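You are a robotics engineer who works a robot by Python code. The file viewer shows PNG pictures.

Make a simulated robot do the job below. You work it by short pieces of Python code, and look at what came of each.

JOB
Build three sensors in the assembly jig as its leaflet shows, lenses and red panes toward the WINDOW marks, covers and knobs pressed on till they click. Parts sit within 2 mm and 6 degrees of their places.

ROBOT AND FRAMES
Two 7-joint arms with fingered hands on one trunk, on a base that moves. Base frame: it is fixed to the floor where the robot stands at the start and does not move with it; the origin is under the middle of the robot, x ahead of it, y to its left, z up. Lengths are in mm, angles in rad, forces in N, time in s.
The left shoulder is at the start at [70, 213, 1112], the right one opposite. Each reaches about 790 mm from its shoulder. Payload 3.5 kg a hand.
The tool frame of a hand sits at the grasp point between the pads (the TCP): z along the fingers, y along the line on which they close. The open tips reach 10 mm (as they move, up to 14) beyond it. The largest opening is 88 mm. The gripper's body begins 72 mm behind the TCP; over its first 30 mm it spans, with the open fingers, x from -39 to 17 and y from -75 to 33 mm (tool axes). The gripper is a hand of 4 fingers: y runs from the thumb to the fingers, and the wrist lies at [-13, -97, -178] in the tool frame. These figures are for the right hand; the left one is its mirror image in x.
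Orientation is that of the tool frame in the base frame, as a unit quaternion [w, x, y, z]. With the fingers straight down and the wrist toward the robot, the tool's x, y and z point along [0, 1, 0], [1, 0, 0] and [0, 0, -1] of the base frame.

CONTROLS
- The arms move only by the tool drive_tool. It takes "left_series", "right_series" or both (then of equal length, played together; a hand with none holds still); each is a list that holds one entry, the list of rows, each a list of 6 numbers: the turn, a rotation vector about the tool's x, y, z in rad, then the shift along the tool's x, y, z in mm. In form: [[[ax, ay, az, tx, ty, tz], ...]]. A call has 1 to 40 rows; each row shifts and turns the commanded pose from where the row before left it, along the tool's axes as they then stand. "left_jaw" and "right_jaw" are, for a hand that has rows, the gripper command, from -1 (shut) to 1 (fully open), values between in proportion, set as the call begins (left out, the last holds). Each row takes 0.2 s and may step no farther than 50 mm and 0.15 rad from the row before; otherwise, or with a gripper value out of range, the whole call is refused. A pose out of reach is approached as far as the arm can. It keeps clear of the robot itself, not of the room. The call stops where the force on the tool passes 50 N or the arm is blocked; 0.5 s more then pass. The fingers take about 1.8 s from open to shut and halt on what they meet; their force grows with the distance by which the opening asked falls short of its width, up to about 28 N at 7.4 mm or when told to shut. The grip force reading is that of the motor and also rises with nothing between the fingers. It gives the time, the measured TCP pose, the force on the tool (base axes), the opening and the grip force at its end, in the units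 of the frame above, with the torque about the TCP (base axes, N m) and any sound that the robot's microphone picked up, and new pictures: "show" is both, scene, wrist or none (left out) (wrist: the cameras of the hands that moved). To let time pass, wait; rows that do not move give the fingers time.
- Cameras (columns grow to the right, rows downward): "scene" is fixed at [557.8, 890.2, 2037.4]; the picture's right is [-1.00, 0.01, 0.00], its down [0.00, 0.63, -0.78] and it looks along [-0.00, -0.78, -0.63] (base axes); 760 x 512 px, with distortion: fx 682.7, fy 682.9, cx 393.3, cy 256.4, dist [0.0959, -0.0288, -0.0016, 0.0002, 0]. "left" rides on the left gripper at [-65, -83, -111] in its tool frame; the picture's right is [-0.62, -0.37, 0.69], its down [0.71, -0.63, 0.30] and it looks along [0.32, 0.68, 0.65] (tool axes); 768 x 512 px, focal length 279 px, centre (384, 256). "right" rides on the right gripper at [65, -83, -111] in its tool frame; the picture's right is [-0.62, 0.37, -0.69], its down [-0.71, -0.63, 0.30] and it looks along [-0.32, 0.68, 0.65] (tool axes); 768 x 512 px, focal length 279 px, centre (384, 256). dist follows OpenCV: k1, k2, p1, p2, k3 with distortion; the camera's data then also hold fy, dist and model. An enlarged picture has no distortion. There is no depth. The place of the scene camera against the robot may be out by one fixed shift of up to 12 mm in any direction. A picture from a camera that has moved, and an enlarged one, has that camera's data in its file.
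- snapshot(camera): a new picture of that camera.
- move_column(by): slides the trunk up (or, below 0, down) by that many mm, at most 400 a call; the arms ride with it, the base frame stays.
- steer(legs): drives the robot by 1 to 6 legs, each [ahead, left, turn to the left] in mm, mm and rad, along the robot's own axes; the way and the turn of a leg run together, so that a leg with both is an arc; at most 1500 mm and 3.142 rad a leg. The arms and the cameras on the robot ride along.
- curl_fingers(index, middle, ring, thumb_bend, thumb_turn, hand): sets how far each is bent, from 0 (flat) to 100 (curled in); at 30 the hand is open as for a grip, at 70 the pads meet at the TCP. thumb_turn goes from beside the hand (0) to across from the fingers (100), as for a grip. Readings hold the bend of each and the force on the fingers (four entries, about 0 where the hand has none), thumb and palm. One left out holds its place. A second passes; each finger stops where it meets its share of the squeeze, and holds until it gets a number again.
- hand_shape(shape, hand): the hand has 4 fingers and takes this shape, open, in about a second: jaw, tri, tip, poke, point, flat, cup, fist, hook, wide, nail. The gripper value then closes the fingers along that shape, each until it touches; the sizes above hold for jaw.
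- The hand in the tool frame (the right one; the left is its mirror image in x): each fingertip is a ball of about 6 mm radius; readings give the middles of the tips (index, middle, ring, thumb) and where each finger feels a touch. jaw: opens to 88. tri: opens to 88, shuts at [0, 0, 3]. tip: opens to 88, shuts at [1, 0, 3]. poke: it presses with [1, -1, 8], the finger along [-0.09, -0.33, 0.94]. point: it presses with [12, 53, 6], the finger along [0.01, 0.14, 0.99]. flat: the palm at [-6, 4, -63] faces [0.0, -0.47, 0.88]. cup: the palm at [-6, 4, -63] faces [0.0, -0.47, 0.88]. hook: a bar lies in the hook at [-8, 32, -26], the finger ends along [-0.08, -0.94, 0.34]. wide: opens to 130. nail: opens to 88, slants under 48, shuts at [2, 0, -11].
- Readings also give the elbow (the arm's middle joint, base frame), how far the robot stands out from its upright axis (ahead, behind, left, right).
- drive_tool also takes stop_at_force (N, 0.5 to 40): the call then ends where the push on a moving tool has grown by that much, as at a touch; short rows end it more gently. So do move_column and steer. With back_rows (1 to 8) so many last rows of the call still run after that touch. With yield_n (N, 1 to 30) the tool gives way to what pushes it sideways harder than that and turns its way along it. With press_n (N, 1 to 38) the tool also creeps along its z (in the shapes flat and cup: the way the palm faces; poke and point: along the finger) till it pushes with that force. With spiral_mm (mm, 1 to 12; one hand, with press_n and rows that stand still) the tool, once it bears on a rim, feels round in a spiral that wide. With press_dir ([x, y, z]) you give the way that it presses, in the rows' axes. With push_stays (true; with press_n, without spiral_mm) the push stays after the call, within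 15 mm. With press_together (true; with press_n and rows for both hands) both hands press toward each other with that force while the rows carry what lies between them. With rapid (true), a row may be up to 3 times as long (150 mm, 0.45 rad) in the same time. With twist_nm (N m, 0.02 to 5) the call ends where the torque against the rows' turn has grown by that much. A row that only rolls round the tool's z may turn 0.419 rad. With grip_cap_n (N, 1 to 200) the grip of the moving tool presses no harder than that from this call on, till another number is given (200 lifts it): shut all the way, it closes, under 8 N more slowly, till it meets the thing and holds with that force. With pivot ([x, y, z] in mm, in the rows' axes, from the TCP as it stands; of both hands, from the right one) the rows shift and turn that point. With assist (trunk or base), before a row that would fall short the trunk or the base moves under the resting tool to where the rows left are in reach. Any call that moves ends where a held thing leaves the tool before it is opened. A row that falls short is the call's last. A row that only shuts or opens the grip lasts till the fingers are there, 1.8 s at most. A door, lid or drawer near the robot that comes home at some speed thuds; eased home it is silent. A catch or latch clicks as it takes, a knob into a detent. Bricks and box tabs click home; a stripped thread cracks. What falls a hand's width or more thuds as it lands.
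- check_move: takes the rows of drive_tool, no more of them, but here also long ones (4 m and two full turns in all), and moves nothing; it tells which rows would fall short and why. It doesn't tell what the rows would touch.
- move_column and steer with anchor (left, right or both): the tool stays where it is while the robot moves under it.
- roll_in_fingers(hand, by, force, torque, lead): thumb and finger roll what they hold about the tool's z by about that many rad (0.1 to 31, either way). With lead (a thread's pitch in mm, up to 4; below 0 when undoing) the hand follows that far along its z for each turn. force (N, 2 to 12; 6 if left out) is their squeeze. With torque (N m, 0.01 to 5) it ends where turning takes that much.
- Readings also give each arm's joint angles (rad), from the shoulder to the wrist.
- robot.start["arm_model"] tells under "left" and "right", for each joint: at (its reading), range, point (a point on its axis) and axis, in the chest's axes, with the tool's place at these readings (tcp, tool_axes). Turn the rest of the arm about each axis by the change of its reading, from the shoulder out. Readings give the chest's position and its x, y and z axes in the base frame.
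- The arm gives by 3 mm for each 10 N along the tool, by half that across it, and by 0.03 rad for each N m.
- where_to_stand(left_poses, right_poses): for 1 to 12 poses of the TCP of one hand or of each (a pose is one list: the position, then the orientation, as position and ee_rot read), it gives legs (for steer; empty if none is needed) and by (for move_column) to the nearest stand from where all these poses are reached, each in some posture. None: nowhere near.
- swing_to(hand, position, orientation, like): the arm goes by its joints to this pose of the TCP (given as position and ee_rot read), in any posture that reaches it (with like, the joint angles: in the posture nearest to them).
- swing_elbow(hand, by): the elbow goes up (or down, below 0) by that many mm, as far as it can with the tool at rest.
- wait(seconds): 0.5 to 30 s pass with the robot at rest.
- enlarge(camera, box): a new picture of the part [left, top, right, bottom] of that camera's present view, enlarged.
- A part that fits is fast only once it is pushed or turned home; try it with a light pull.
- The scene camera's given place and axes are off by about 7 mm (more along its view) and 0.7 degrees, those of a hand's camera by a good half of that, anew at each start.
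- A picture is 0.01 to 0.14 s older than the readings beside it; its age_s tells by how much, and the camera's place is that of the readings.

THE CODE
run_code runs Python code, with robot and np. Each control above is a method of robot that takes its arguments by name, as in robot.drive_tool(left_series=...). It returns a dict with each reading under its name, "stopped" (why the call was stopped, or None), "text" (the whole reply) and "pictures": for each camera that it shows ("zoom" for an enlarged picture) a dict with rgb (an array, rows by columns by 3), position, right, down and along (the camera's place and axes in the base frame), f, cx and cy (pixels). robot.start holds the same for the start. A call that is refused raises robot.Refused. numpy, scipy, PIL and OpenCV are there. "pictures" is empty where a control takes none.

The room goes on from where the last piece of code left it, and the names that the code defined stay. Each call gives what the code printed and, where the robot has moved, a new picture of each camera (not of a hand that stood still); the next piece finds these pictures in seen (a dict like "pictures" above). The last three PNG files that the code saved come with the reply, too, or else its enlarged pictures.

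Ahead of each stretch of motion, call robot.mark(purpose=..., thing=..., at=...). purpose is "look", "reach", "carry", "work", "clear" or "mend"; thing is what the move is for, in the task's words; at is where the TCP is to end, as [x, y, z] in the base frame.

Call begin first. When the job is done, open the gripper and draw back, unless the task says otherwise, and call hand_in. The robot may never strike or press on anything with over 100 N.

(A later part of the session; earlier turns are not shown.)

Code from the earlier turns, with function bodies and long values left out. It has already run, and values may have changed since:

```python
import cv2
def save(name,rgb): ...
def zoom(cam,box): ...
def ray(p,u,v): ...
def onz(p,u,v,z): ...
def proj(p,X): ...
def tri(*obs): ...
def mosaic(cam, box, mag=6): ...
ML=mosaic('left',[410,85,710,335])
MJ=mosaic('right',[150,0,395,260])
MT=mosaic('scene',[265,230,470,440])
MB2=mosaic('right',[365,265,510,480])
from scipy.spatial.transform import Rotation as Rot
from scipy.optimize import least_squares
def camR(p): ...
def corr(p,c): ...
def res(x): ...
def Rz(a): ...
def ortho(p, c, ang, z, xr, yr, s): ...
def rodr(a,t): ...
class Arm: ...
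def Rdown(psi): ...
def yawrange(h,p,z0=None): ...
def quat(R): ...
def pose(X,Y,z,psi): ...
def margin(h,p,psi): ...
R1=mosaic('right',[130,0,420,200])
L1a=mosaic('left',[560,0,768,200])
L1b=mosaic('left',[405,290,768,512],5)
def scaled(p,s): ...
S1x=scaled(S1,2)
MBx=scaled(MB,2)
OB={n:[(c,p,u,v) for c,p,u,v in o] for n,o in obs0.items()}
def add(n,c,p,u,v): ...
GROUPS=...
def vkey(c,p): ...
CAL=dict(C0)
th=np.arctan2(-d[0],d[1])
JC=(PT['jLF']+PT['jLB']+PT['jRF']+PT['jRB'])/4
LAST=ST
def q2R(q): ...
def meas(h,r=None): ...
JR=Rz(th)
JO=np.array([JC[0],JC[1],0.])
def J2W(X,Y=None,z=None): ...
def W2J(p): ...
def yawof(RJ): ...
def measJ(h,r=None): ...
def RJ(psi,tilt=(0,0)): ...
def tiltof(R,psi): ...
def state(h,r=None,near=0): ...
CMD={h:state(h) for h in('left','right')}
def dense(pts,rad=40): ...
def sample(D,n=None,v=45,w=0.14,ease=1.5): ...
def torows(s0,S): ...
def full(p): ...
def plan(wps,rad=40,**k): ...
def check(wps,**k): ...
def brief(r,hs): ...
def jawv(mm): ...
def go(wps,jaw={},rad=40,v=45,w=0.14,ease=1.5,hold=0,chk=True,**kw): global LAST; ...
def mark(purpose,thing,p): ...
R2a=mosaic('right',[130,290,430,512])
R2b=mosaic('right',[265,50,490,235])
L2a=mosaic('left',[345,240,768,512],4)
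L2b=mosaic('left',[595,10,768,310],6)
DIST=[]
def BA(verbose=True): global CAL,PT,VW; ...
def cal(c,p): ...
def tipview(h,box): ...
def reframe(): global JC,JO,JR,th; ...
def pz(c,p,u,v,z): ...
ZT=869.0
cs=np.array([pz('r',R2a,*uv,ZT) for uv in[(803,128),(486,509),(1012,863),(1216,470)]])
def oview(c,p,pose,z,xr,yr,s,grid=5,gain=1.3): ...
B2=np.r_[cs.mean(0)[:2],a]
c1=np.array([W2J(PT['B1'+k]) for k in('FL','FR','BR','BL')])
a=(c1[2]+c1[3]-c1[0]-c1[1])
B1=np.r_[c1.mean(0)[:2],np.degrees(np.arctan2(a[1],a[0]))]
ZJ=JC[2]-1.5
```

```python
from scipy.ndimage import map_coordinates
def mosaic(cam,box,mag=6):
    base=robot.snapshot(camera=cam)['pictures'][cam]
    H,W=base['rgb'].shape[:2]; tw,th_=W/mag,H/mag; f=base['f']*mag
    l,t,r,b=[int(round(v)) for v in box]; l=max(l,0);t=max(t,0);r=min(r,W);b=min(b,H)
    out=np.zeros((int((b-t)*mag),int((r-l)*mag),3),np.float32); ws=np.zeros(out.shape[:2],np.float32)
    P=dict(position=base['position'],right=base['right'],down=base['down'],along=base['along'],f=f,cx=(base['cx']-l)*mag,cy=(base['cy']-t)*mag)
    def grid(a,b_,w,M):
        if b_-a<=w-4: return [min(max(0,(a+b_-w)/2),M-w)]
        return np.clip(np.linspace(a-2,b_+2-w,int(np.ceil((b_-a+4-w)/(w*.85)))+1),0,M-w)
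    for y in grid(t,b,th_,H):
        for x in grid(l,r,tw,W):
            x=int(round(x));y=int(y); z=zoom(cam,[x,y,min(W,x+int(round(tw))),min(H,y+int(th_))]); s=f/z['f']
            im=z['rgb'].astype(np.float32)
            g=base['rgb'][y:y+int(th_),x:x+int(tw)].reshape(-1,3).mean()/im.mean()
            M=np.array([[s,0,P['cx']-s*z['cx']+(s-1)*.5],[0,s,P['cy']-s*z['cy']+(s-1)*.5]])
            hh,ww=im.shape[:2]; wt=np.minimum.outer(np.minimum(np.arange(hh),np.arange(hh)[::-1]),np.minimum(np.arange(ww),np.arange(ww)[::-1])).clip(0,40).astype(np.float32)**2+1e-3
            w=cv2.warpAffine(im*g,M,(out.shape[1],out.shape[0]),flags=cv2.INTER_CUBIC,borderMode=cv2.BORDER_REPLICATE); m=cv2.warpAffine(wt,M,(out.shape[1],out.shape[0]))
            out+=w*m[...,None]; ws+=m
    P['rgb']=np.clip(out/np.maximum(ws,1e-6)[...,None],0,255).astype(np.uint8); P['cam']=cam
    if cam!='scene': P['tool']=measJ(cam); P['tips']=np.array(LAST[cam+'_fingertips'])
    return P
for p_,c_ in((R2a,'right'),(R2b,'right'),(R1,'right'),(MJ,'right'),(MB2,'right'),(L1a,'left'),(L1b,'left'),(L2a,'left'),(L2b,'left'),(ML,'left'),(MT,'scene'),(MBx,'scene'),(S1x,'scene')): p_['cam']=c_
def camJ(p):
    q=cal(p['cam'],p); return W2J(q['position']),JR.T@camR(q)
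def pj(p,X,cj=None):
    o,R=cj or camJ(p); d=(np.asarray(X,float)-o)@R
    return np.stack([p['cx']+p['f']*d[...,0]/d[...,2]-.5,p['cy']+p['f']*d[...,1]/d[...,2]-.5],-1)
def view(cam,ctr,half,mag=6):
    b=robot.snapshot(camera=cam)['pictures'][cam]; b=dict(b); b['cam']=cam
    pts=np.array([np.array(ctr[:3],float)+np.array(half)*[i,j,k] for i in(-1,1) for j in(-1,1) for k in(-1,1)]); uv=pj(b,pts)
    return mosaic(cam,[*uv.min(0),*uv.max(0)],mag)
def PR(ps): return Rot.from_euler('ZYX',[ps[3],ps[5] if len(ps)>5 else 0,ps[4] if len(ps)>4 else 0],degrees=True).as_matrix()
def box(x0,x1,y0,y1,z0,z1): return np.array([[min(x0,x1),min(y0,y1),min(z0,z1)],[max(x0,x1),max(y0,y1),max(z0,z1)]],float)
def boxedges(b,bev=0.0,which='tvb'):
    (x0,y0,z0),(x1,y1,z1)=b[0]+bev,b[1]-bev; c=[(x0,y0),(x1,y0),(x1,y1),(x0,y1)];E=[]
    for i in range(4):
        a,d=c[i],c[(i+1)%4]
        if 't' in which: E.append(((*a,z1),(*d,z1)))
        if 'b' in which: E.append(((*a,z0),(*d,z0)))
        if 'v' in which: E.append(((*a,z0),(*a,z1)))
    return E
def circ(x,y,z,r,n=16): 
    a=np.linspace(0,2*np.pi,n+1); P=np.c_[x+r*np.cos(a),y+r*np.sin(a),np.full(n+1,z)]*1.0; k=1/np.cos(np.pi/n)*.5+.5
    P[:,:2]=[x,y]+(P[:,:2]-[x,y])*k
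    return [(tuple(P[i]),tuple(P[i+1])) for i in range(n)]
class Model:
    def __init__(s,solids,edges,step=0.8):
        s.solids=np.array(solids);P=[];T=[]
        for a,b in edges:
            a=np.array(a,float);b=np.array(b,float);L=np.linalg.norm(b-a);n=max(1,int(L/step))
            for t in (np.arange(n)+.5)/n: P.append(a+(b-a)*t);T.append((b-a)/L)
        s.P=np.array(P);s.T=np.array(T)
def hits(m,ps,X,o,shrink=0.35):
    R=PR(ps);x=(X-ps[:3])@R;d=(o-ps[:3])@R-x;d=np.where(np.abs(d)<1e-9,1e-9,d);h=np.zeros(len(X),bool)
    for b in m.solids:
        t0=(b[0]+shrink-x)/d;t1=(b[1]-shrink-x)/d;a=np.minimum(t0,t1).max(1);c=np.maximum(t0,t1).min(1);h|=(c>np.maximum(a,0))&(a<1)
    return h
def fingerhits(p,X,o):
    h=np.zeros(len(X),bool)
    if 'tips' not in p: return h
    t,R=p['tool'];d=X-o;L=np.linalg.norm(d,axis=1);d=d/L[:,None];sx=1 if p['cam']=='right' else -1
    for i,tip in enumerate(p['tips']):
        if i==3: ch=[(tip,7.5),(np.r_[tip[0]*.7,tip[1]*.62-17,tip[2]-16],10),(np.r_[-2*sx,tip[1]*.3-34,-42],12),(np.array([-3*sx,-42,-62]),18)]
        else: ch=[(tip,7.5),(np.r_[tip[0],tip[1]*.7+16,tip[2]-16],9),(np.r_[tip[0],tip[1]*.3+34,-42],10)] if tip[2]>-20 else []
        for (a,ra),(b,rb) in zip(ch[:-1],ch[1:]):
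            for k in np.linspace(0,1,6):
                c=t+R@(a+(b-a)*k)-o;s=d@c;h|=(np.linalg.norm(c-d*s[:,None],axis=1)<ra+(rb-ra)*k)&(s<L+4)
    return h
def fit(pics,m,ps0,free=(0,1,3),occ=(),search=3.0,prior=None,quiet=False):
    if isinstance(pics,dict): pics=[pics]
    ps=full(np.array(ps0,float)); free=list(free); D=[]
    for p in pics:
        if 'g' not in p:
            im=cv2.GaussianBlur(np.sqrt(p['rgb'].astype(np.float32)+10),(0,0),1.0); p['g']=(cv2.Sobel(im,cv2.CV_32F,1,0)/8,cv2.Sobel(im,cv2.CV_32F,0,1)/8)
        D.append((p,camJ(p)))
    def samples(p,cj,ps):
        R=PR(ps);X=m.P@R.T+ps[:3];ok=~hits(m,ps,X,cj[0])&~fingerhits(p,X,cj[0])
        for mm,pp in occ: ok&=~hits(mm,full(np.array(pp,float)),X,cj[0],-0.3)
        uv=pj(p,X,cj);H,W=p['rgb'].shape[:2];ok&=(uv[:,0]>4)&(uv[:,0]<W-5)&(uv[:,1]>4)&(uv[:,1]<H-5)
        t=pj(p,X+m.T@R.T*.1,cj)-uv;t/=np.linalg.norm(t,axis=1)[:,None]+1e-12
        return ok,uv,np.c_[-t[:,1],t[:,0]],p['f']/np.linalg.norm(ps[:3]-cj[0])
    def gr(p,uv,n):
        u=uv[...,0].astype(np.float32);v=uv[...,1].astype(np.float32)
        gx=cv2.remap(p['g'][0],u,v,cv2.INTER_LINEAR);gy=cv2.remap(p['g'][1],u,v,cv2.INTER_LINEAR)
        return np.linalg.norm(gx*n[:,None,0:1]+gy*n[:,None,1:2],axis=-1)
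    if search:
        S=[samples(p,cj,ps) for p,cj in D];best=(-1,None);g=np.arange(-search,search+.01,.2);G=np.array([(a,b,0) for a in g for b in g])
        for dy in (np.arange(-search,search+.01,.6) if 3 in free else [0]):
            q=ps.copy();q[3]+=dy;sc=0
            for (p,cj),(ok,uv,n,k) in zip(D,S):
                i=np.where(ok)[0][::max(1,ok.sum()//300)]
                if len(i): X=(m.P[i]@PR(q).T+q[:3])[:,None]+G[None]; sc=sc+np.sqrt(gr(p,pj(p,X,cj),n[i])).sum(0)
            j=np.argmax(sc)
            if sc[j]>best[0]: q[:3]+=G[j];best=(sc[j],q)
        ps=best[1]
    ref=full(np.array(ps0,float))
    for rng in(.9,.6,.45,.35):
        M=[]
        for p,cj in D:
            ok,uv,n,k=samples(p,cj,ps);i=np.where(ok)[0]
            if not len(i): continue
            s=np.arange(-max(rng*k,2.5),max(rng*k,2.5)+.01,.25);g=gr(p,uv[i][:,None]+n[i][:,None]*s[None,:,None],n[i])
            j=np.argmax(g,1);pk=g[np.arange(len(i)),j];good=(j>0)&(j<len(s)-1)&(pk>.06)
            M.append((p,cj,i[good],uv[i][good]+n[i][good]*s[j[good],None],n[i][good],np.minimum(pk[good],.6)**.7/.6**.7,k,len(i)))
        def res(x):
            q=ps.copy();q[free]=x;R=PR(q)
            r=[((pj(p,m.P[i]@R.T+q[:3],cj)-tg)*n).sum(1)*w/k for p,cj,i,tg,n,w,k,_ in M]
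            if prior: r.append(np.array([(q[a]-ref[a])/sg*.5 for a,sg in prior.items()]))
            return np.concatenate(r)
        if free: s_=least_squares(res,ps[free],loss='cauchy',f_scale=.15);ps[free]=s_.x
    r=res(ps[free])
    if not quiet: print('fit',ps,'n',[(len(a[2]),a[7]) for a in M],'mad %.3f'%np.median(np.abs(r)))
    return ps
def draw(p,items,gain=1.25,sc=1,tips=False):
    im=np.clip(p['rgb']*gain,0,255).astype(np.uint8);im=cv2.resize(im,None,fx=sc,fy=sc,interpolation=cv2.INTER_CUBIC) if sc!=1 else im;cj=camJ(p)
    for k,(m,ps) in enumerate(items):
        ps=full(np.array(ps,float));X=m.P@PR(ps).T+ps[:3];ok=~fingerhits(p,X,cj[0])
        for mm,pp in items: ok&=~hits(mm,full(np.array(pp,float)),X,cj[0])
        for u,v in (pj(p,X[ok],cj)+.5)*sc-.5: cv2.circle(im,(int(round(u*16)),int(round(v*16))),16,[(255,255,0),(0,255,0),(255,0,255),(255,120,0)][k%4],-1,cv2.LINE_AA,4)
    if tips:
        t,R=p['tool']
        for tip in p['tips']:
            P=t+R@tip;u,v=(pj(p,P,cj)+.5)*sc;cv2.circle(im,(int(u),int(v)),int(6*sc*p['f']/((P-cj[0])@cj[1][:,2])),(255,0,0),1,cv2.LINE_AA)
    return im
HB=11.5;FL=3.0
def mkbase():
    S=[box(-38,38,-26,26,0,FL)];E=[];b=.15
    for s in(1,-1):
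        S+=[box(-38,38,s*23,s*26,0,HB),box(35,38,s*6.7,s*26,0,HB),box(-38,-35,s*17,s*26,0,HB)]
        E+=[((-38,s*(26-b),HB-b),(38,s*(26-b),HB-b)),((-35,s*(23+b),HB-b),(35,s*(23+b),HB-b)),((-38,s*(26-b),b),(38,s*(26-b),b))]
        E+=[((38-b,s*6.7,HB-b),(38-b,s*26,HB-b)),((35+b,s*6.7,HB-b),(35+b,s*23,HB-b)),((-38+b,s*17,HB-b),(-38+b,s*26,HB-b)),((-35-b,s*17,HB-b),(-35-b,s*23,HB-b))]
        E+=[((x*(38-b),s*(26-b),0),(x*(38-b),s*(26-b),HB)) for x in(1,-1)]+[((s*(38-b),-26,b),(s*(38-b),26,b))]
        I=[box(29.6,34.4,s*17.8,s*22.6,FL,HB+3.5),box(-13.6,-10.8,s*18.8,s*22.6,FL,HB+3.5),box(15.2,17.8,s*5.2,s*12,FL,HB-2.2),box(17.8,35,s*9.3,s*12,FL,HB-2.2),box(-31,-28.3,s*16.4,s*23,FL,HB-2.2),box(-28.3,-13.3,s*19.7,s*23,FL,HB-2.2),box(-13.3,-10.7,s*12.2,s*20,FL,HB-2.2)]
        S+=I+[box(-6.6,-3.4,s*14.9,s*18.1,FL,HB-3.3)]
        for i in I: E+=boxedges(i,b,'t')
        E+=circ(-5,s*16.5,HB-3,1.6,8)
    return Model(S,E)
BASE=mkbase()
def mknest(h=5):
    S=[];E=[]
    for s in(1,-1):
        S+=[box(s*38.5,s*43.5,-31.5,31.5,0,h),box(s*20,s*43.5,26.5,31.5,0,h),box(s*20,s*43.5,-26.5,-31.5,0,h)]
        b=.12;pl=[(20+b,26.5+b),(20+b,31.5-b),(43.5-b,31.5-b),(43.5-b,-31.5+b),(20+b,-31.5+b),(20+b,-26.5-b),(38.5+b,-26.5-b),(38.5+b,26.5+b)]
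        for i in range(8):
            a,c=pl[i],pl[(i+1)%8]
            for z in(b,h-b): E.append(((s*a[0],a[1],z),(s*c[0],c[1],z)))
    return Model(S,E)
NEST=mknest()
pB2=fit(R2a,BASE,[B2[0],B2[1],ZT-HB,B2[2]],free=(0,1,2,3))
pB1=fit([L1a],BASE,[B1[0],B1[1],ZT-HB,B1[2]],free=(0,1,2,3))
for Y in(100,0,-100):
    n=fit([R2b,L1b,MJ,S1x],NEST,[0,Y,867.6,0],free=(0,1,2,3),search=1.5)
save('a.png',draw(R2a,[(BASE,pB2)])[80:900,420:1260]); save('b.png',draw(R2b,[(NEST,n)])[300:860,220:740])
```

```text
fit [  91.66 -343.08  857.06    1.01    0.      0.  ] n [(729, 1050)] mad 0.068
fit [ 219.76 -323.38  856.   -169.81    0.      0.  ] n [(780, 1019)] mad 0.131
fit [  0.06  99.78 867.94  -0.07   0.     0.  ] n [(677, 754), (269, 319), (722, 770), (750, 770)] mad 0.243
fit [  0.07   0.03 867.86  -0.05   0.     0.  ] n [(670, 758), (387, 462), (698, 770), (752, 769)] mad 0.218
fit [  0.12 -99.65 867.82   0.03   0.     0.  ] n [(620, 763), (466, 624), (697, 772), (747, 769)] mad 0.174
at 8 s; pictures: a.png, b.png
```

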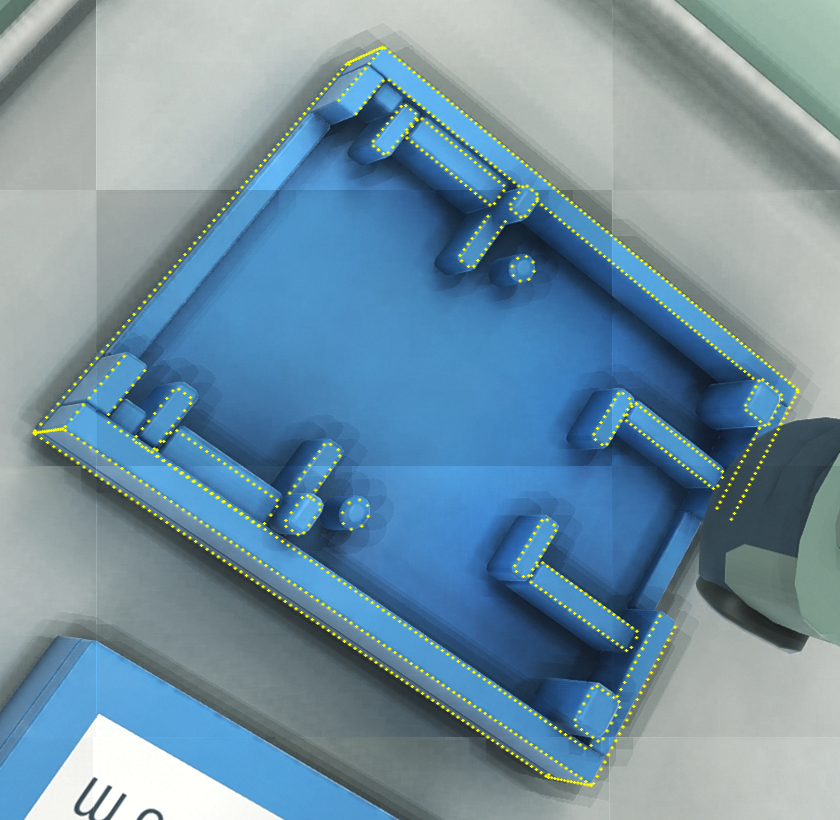

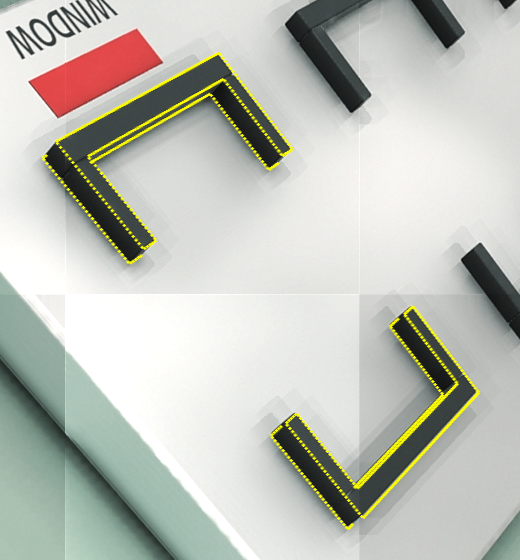

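```python
DIST=[('jLF','jRF',300),('jLB','jRB',300),('jLF','jLB',120),('jRF','jRB',120)]
BA(); reframe()
pB2=fit(R2a,BASE,[B2[0],B2[1],ZT-HB,B2[2]],free=(0,1,2,3))
for h in CMD: CMD[h][:3]=state(h)[:3]
def inobj(ps,loc): return ps[:3]+PR(full(ps))@np.array(loc,float)
g=inobj(pB2,[-28,1.5,0])
mark('reach','sensor base',(g[0],g[1],866))
r=go({'right':[(g[0],g[1],920,91),(g[0],g[1],885,91)]},jaw={'right':60},v=30)
print(r['right_fingertips'])
V=view('right',pB2[:3]+[0,-10,10],(45,45,10),4)
p=fit(V,BASE,pB2,free=(0,1,2,3))
save('a.png',draw(V,[(BASE,p)],tips=True))
```

```text
l [-0.26 -3.17  3.42] [ 0.25 -0.19 -0.38] +- [1.92 1.12 1.99] [0.1  0.14 0.09]
r [-0.97 -1.26 12.18] [0.53 0.01 0.19] +- [1.92 0.94 1.91] [0.09 0.08 0.08]
s [-10.45  -1.29 -16.64] [ 0.06 -0.37 -0.05] +- [2.75 2.76 2.34] [0.06 0.08 0.08]
l [ 419.4 -632.1 1217.1] [-0.1  -0.36 -0.42] [ 0.02 -0.   -0.06]
l [ 426.6 -146.3 1218.3] [-0.05  0.03 -0.01] [ 0.01 -0.02 -0.04]
l [ 553.4 -303.3 1122.8] [0.14 0.27 0.44] [-0.01  0.01  0.08]
r [ -22.4 -912.7 1164.6] [0.14 0.06 0.04] [ 0.01  0.12 -0.03]
r [ 130.6 -577.8 1165.3] [-0.04 -0.16 -0.15] [ 0.07 -0.12  0.04]
r [ 307.9 -871.2 1088.5] [-0.11  0.07  0.13] [-0.05  0.    0.  ]
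cost 36.74072290510179 [('r', 'C3l1', array([-0.23,  2.92])), ('s', 'B1BL', array([-1.28,  2.61]))]
-22.352099853569857 [ 456.12 -483.08  867.7 ] {'left': array([ 106.53,  267.49, 1010.  ,    0.03,    0.  ,    0.  ]), 'right': array([  76.85, -334.53,  975.  ,   90.03,    0.  ,    0.  ])}
fit [  91.65 -344.61  856.68    1.01    0.      0.  ] n [(734, 1050)] mad 0.069
right t=9.0 at [  63.43 -342.31  884.     90.79   -0.32    0.18] err [-0.2   1.29 -1.   -0.21 -0.32  0.18] F [ 0.36 -0.61 -0.7 ] gap 60.5 grip 0.0 ff [0.0, 0.0, 0.0, 0.0, 0.0, 0.0]
right joints allow a turn about the tool's z of: [5.934, -1.571]
[[7.4, 35.8, 3.1], [-7.2, 36.2, 2.7], [-20.4, -5.7, -46.9], [0.8, -36.9, 3.0]]
fit [  94.11 -346.66  857.32    1.11    0.      0.  ] n [(88, 454)] mad 0.043
at 9 s; pictures: scene, right, a.png
```

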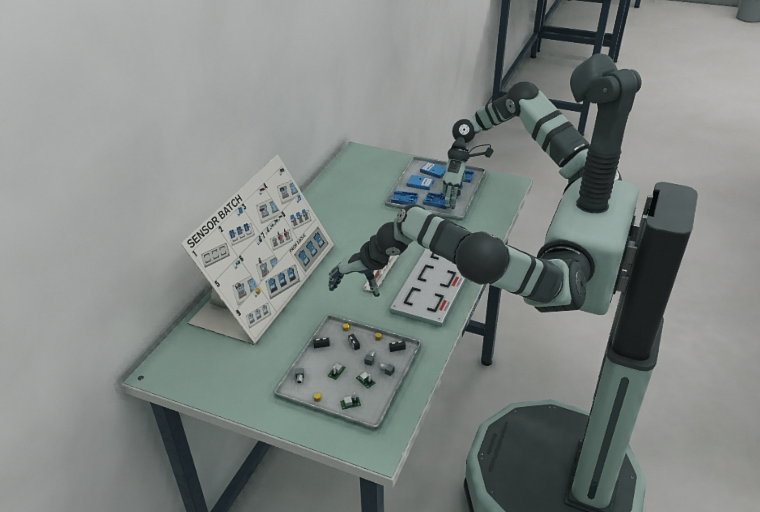

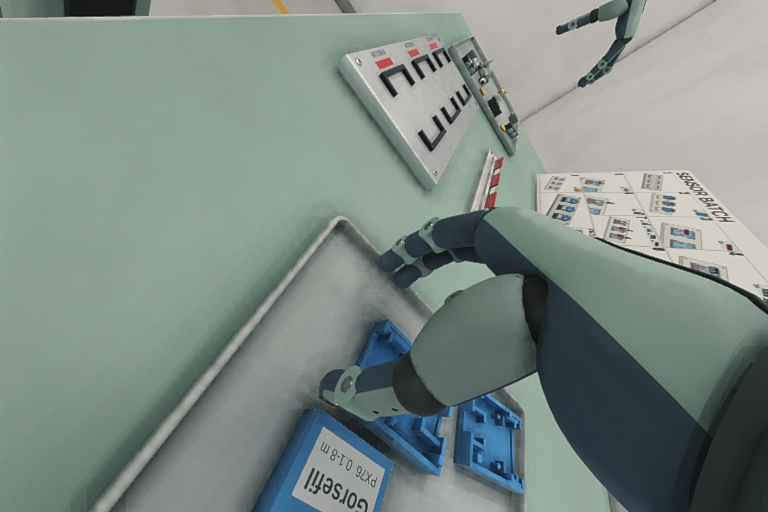

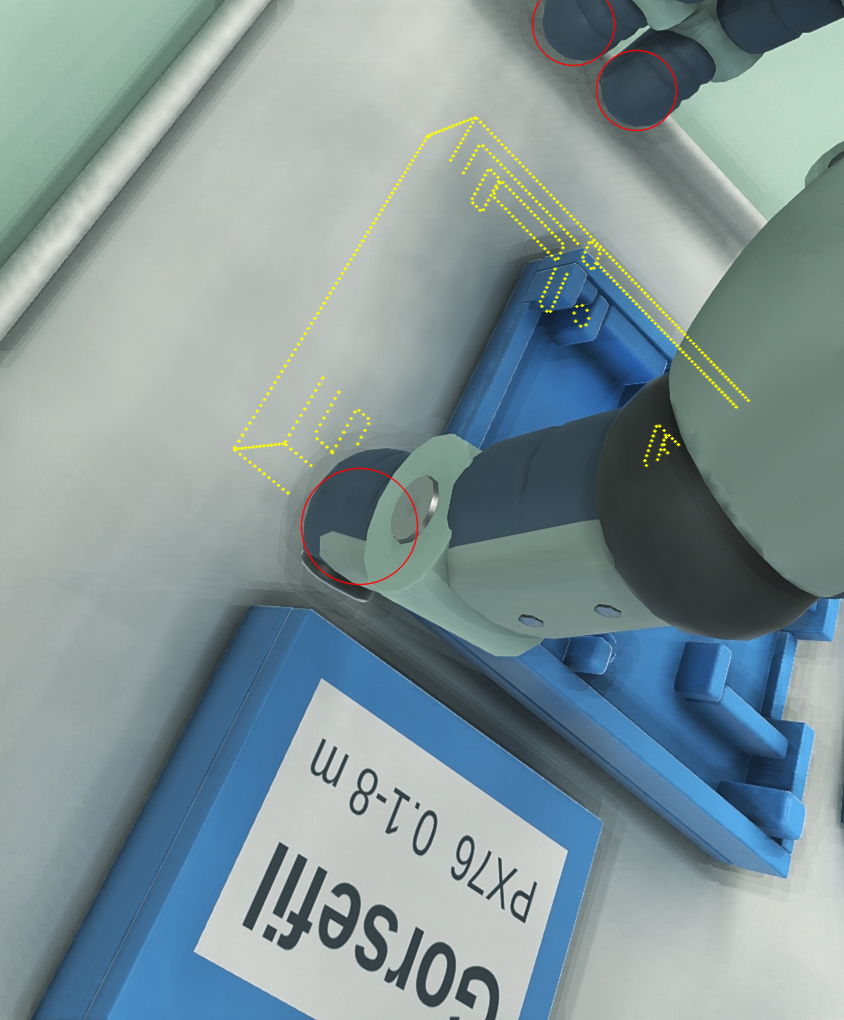

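```python
print(LAST['text'])
SB=mosaic('scene',[378,140,495,225]); SBx=scaled(SB,2); save('a.png',np.clip(SBx['rgb']*1.3,0,255))
R3=mosaic('right',[245,240,535,512],5)
COV=Model([box(-38,38,-26,26,0,HB)],boxedges(box(-38,38,-26,26,0,HB),.15))
def cpose(c):
    c1=np.array([W2J(PT[c+k]) for k in('FL','FR','BR','BL')]);a=(c1[2]+c1[3]-c1[0]-c1[1]);return np.r_[c1.mean(0)[:2],c1[:,2].mean()-HB,np.degrees(np.arctan2(a[1],a[0]))]
print([cpose(c) for c in('C1','C2','C3','B1')])
save('b.png',draw(R3,[(COV,cpose('C3')),(BASE,cpose('B1')),(BASE,pB2)],tips=True))
```

```text
time_s: 9.0
left_position: [656.7, -273.7, 1010.6]
left_ee_rot: [-0.001, 0.831, 0.557, -0.001]
left_wrist_force: [0.3, 0.3, -0.9]
left_ft_torque: [-0.01, -0.03, 0.01]
left_finger_gap: 87.9
left_grip_force: 0.0
left_shape: jaw
left_bend: [30.0, 30.0, 30.0, 30.0, 97.0]
left_finger forces: [0.0, 0.0, 0.0, 0.0, 0.1, 0.0]
left_fingertips: [[-4.9, 49.2, 1.8], [8.6, 49.9, 2.8], [22.8, 50.0, 0.2], [0.3, -50.5, 1.3]]
left_joint angles: [2.709, 0.789, 0.531, 2.028, 0.831, -0.033, -0.494]
left_elbow: [411.8, -23.1, 1301.8]
right_position: [384.6, -823.8, 884.0]
right_ee_rot: [-0.001, 0.187, 0.982, 0.003]
right_wrist_force: [0.1, -0.7, -0.7]
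right_ft_torque: [0.01, -0.01, 0.04]
right_finger_gap: 60.5
right_grip_force: 0.0
right_shape: tri
right_bend: [43.0, 43.0, 95.0, 42.0, 99.0]
right_finger forces: [0.0, 0.0, 0.0, 0.0, 0.0, 0.0]
right_fingertips: [[7.4, 35.8, 3.1], [-7.2, 36.2, 2.7], [-20.4, -5.7, -46.9], [0.8, -36.9, 3.0]]
right_joint angles: [2.145, 0.449, -0.473, 1.325, -1.183, -0.841, -1.349]
right_elbow: [222.4, -772.1, 1232.3]
right joints allow a turn about the tool's z of: [5.934, -1.571]
trunk travel left (down, up): [-675.0, 165.0]
robot x, y, heading: [81.7, -327.1, -0.403]
stands out: [570.0, 265.0, 490.0, 532.0]
chest position: [85.0, -331.9, 1112.5]
chest axes: [[0.921, -0.3895, -0.0032], [0.3895, 0.921, 0.0003], [0.0028, -0.0015, 1.0]]
[array([ 205.75, -423.47,  856.32,    2.9 ]), array([ 190.78, -510.67,  856.32,  169.8 ]), array([  97.95, -420.88,  856.29,  -87.89]), array([ 219.56, -323.8 ,  856.28, -169.6 ])]
at 9 s; pictures: a.png, b.png
```

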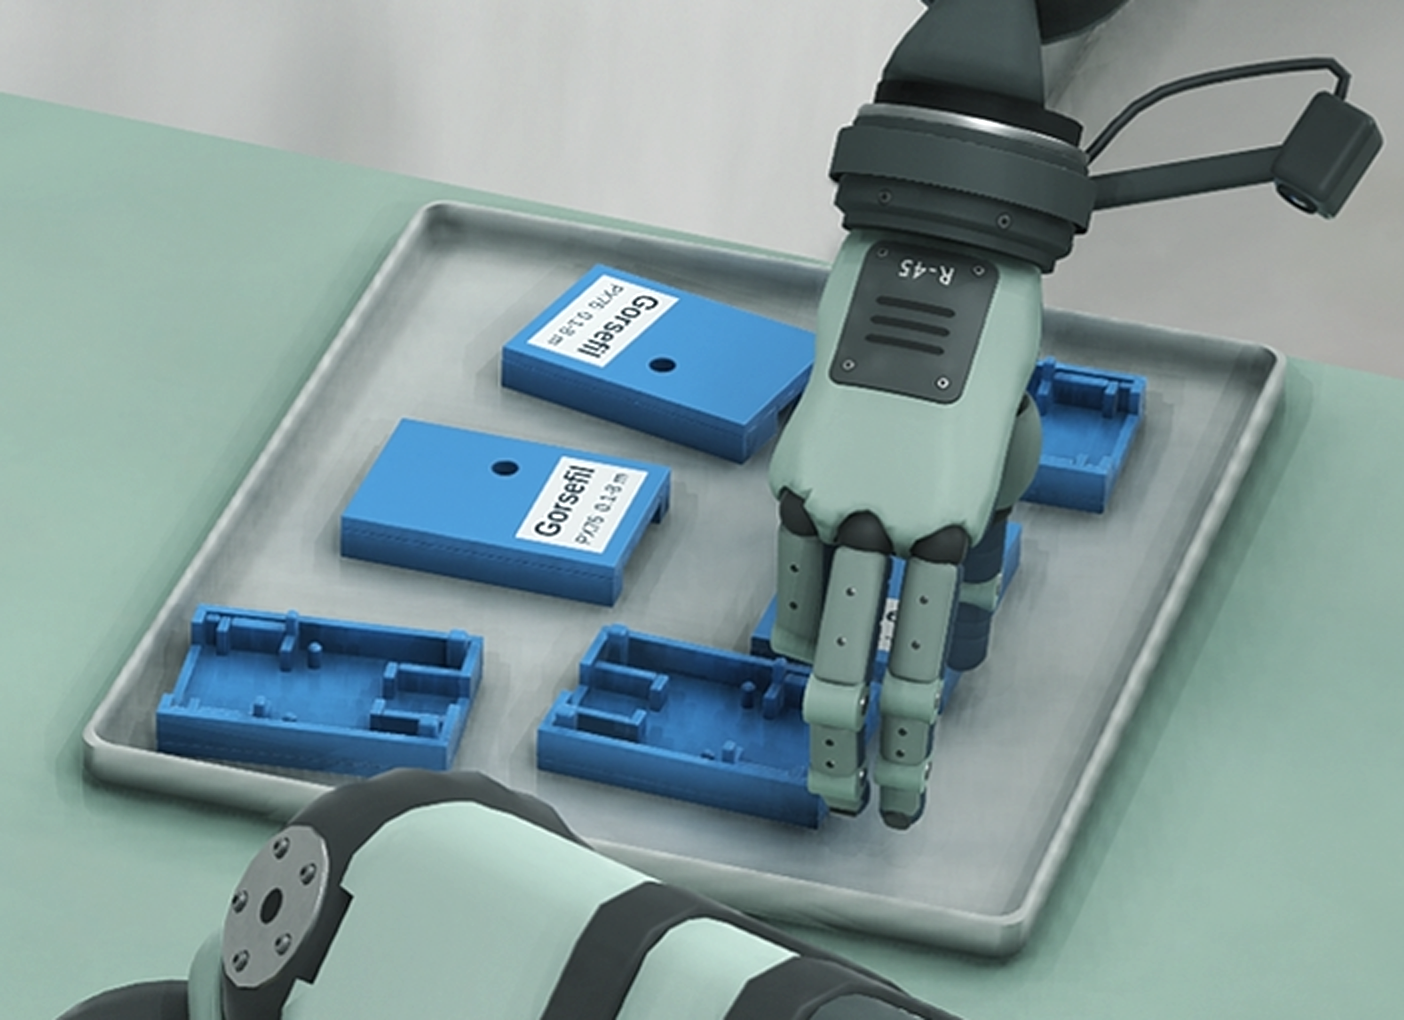

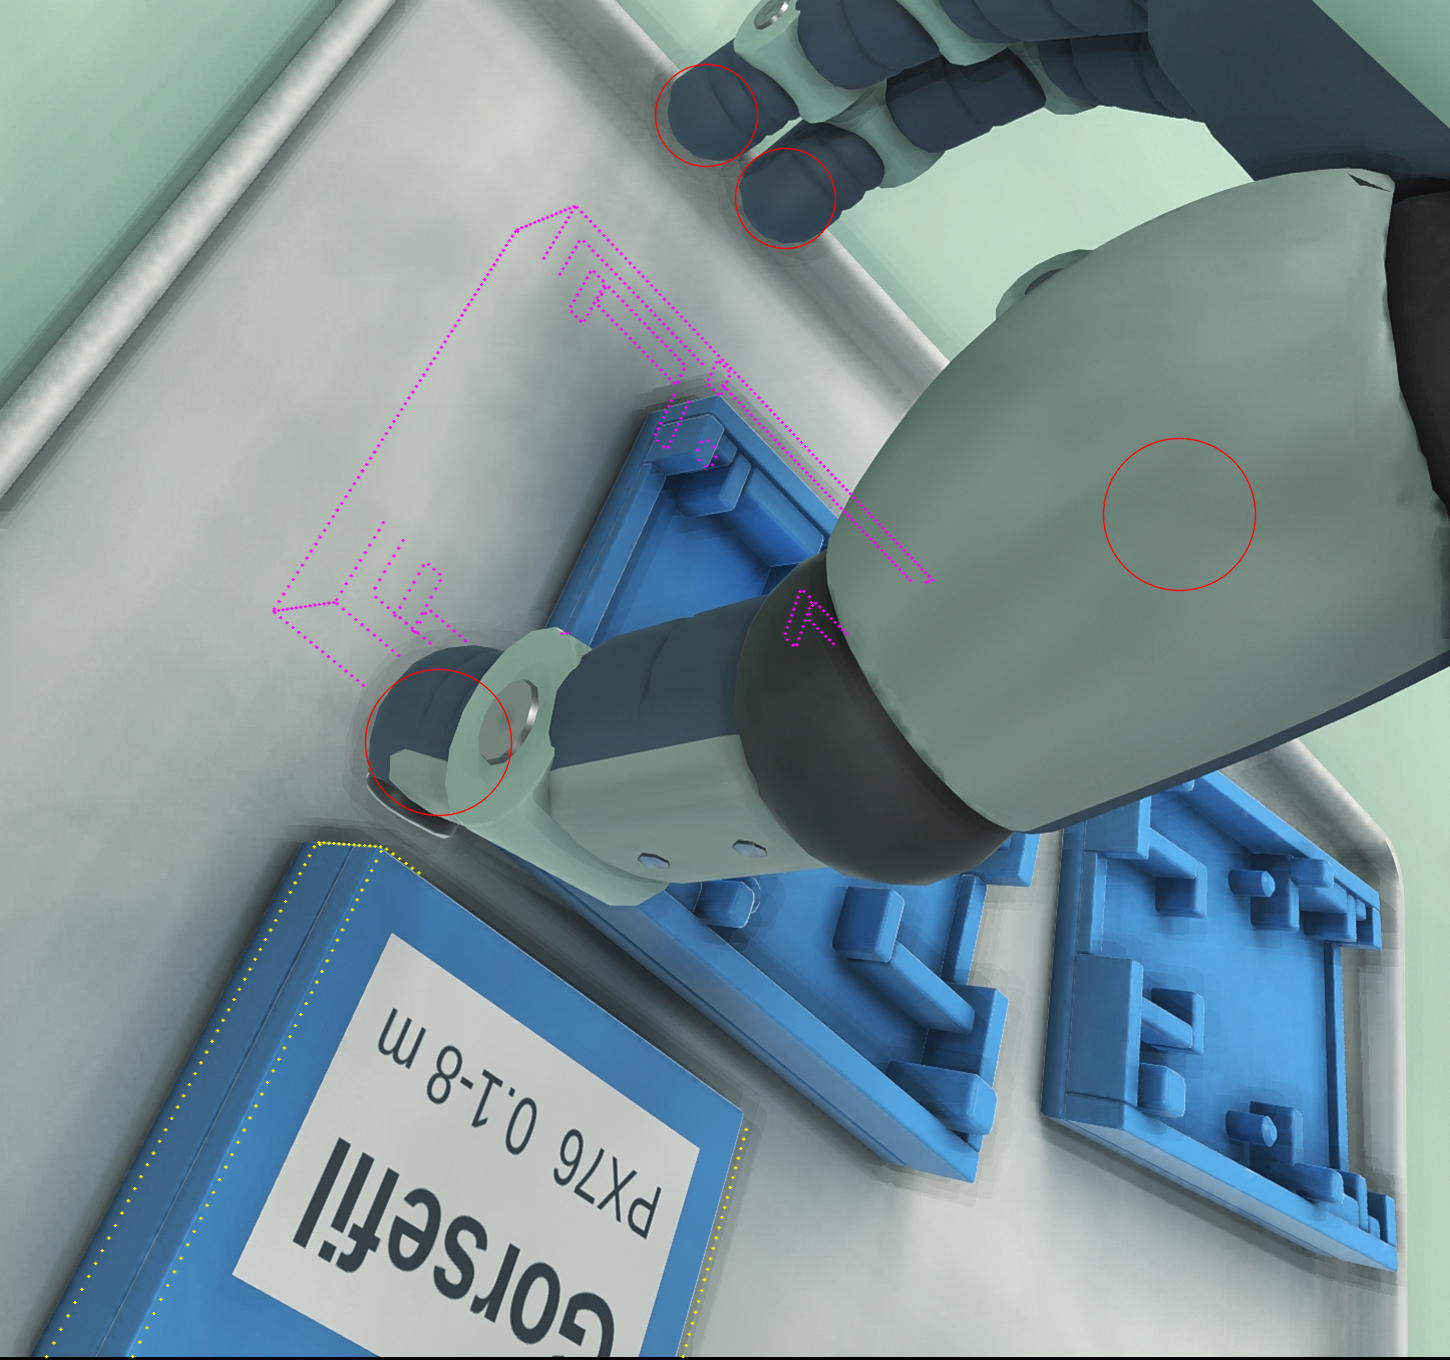

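```python
def fingerhits(p,X,o):
    h=np.zeros(len(X),bool)
    if 'tips' not in p: return h
    t,R=p['tool'];d=X-o;L=np.linalg.norm(d,axis=1);d=d/L[:,None];sx=1 if p['cam']=='right' else -1
    for i,tip in enumerate(p['tips']):
        if i==3: ch=[(tip,7.3),(np.r_[tip[0]*.7,tip[1]*.75-11,tip[2]-16],9.3),(np.r_[-1*sx,tip[1]*.4-19,-42],9),(np.array([-2*sx,tip[1]*.15-25,-58]),13)]
        else: ch=[(tip,7),(np.r_[tip[0],tip[1]*.7+14,tip[2]-16],8),(np.r_[tip[0],tip[1]*.3+30,-42],9)] if tip[2]>-20 else []
        for (a,ra),(b,rb) in zip(ch[:-1],ch[1:]):
            for k in np.linspace(0,1,6):
                c=t+R@(a+(b-a)*k)-o;s=d@c;h|=(np.linalg.norm(c-d*s[:,None],axis=1)<ra+(rb-ra)*k)&(s<L+4)
    return h
a=pz('r',R3,718,394,867.8);b=pz('r',R3,976,1182,867.8);print(a,b,np.linalg.norm(a-b))
c=(a+b)/2;d=b-a;yaw=np.degrees(np.arctan2(d[1],d[0])+np.arctan2(52,76));print(c,yaw)
pB2=fit(R3,BASE,[c[0],c[1],856.4,yaw],free=(0,1,3))
fit(R3,BASE,pB2,free=(0,1,2,3),search=0)
pB1=fit(R3,BASE,cpose('B1'),free=(0,1,3))
pC3=fit(R3,COV,cpose('C3'),free=(0,1,3))
save('a.png',draw(R3,[(COV,pC3),(BASE,pB1),(BASE,pB2)],tips=True))
print(inobj(pC3,[-38,26,0]),inobj(pC3,[-38,-26,0]),inobj(pB2,[10,-26,0]))
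```

```text
[  82.54 -322.88  867.8 ] [ 158.83 -372.79  867.8 ] 91.16931489954885
[ 120.68 -347.84  867.8 ] 1.186831020516553
fit [ 120.14 -348.    856.4     1.24    0.      0.  ] n [(391, 572)] mad 0.079
fit [ 120.16 -347.98  856.37    1.23    0.      0.  ] n [(392, 572)] mad 0.078
fit [ 218.29 -324.02  856.28 -169.8     0.      0.  ] n [(570, 663)] mad 0.140
fit [  97.31 -420.98  856.29  -87.69    0.      0.  ] n [(174, 192)] mad 0.068
[ 121.76 -381.96  856.29] [  69.81 -384.06  856.29] [ 130.7  -373.78  856.4 ]
at 9 s; pictures: a.png
```

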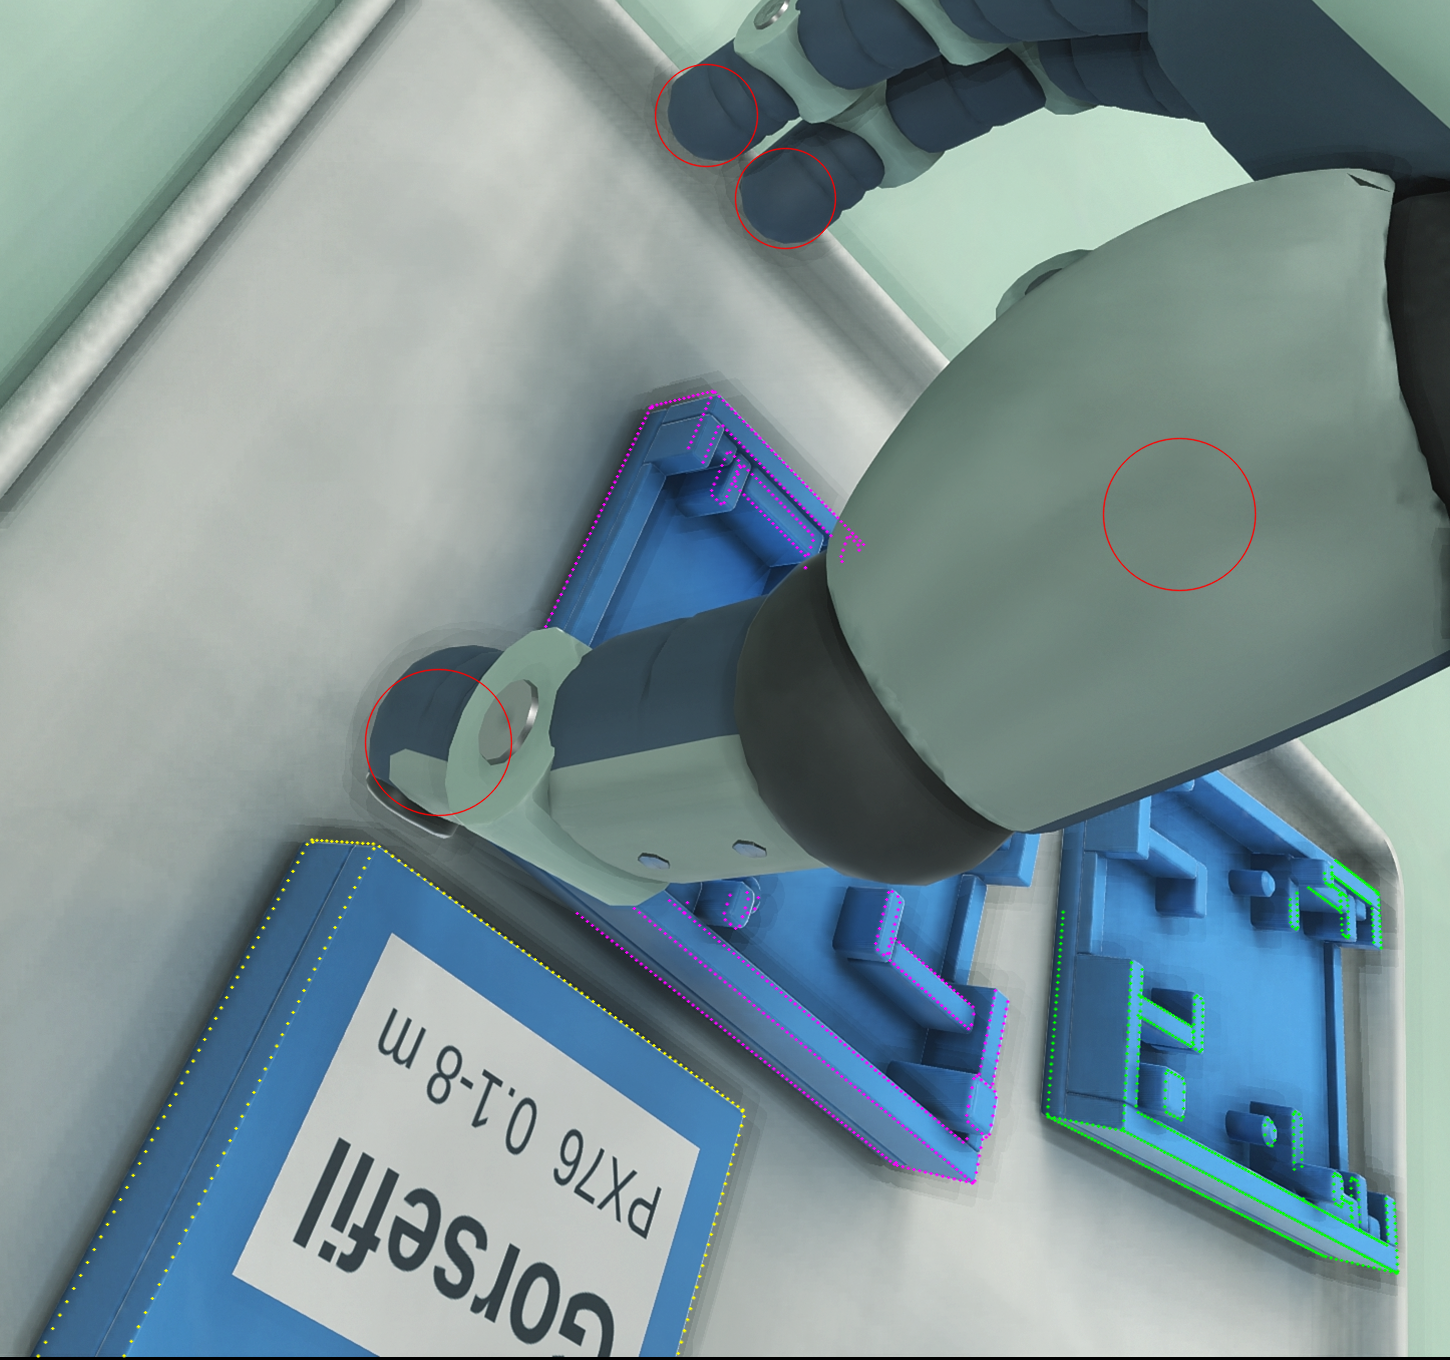

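```python
def scenetips(h,half=30,sc=3):
    t,R=measJ(h); P=np.array([t+R@np.array(x) for x in LAST[h+'_fingertips']])
    v=view('scene',t,(half+25,half+25,half)); v=scaled(v,sc); v['cx']=v['cx']+.5-.5*sc; v['cy']=v['cy']+.5-.5*sc; im=np.clip(v['rgb']*1.6,0,255).astype(np.uint8); cj=camJ(v)
    for p in P:
        u,w=pj(v,p,cj); cv2.circle(im,(int(u*16),int(w*16)),int(16*6*v['f']/((p-cj[0])@cj[1][:,2])),(255,0,0),1,cv2.LINE_AA,4)
    return im
save('a.png',np.hstack([cv2.resize(scenetips('right'),(900,800)),cv2.resize(scenetips('left'),(900,800))]))
```

```text
at 9 s; pictures: a.png
```

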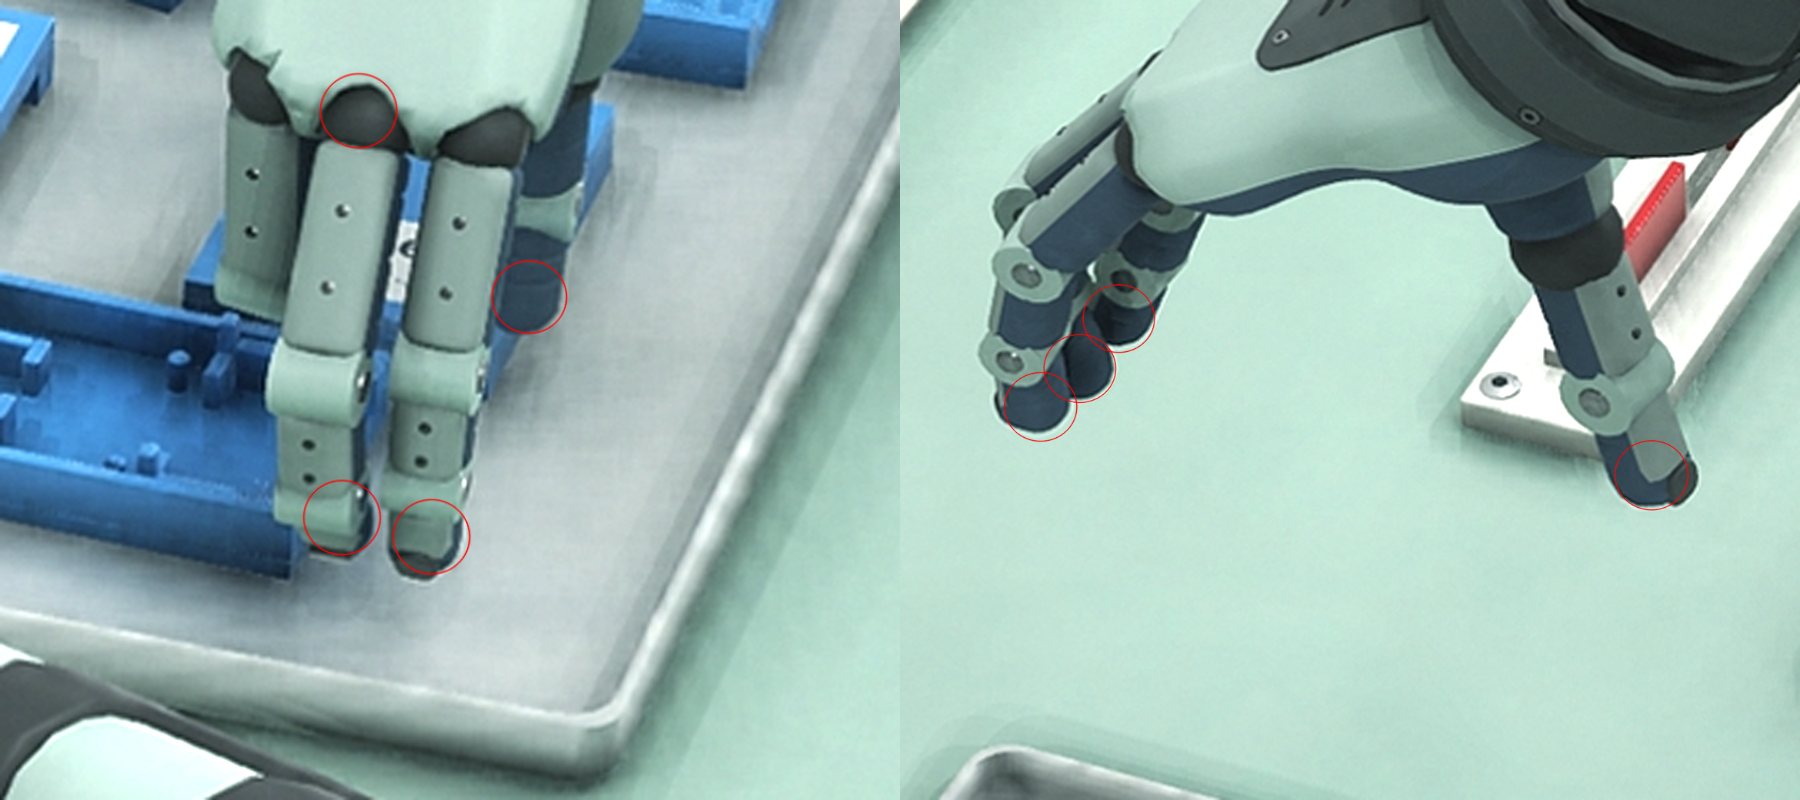

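```python
def sync(h,tilt=False):
    s=state(h,None,CMD[h][3]); CMD[h][:4]=s[:4]
    if tilt: CMD[h][4:]=s[4:]
sync('right')
g=inobj(pB2,[10.3,0.3,0])
mark('reach','sensor base',(g[0],g[1],867.5))
r=go({'right':[(g[0]-8,g[1],887,91.2),(g[0],g[1],882,91.2)]},v=30,rad=10)
V=view('right',pB2[:3]+[0,-10,10],(45,45,10),5)
p=fit(V,BASE,pB2,free=(0,1,3));pc=fit(V,COV,pC3,free=(0,1,3))
save('a.png',draw(V,[(BASE,p),(COV,pc)],tips=True))
```

```text
right t=10.9 at [ 128.69 -346.94  881.8    91.37    0.04    0.23] err [-1.73  0.53 -0.2   0.17  0.04  0.23] F [-0.45  0.03  0.7 ] gap 60.5 grip 0.1 ff [0.0, 0.0, 0.1, 0.1, 0.0, 0.1]
right joints allow a turn about the tool's z of: [6.283, -0.175]
fit [ 120.67 -347.89  856.4     0.71    0.      0.  ] n [(606, 833)] mad 0.116
fit [  96.92 -421.19  856.29  -87.82    0.      0.  ] n [(149, 164)] mad 0.016
at 11 s; pictures: scene, right, a.png
```

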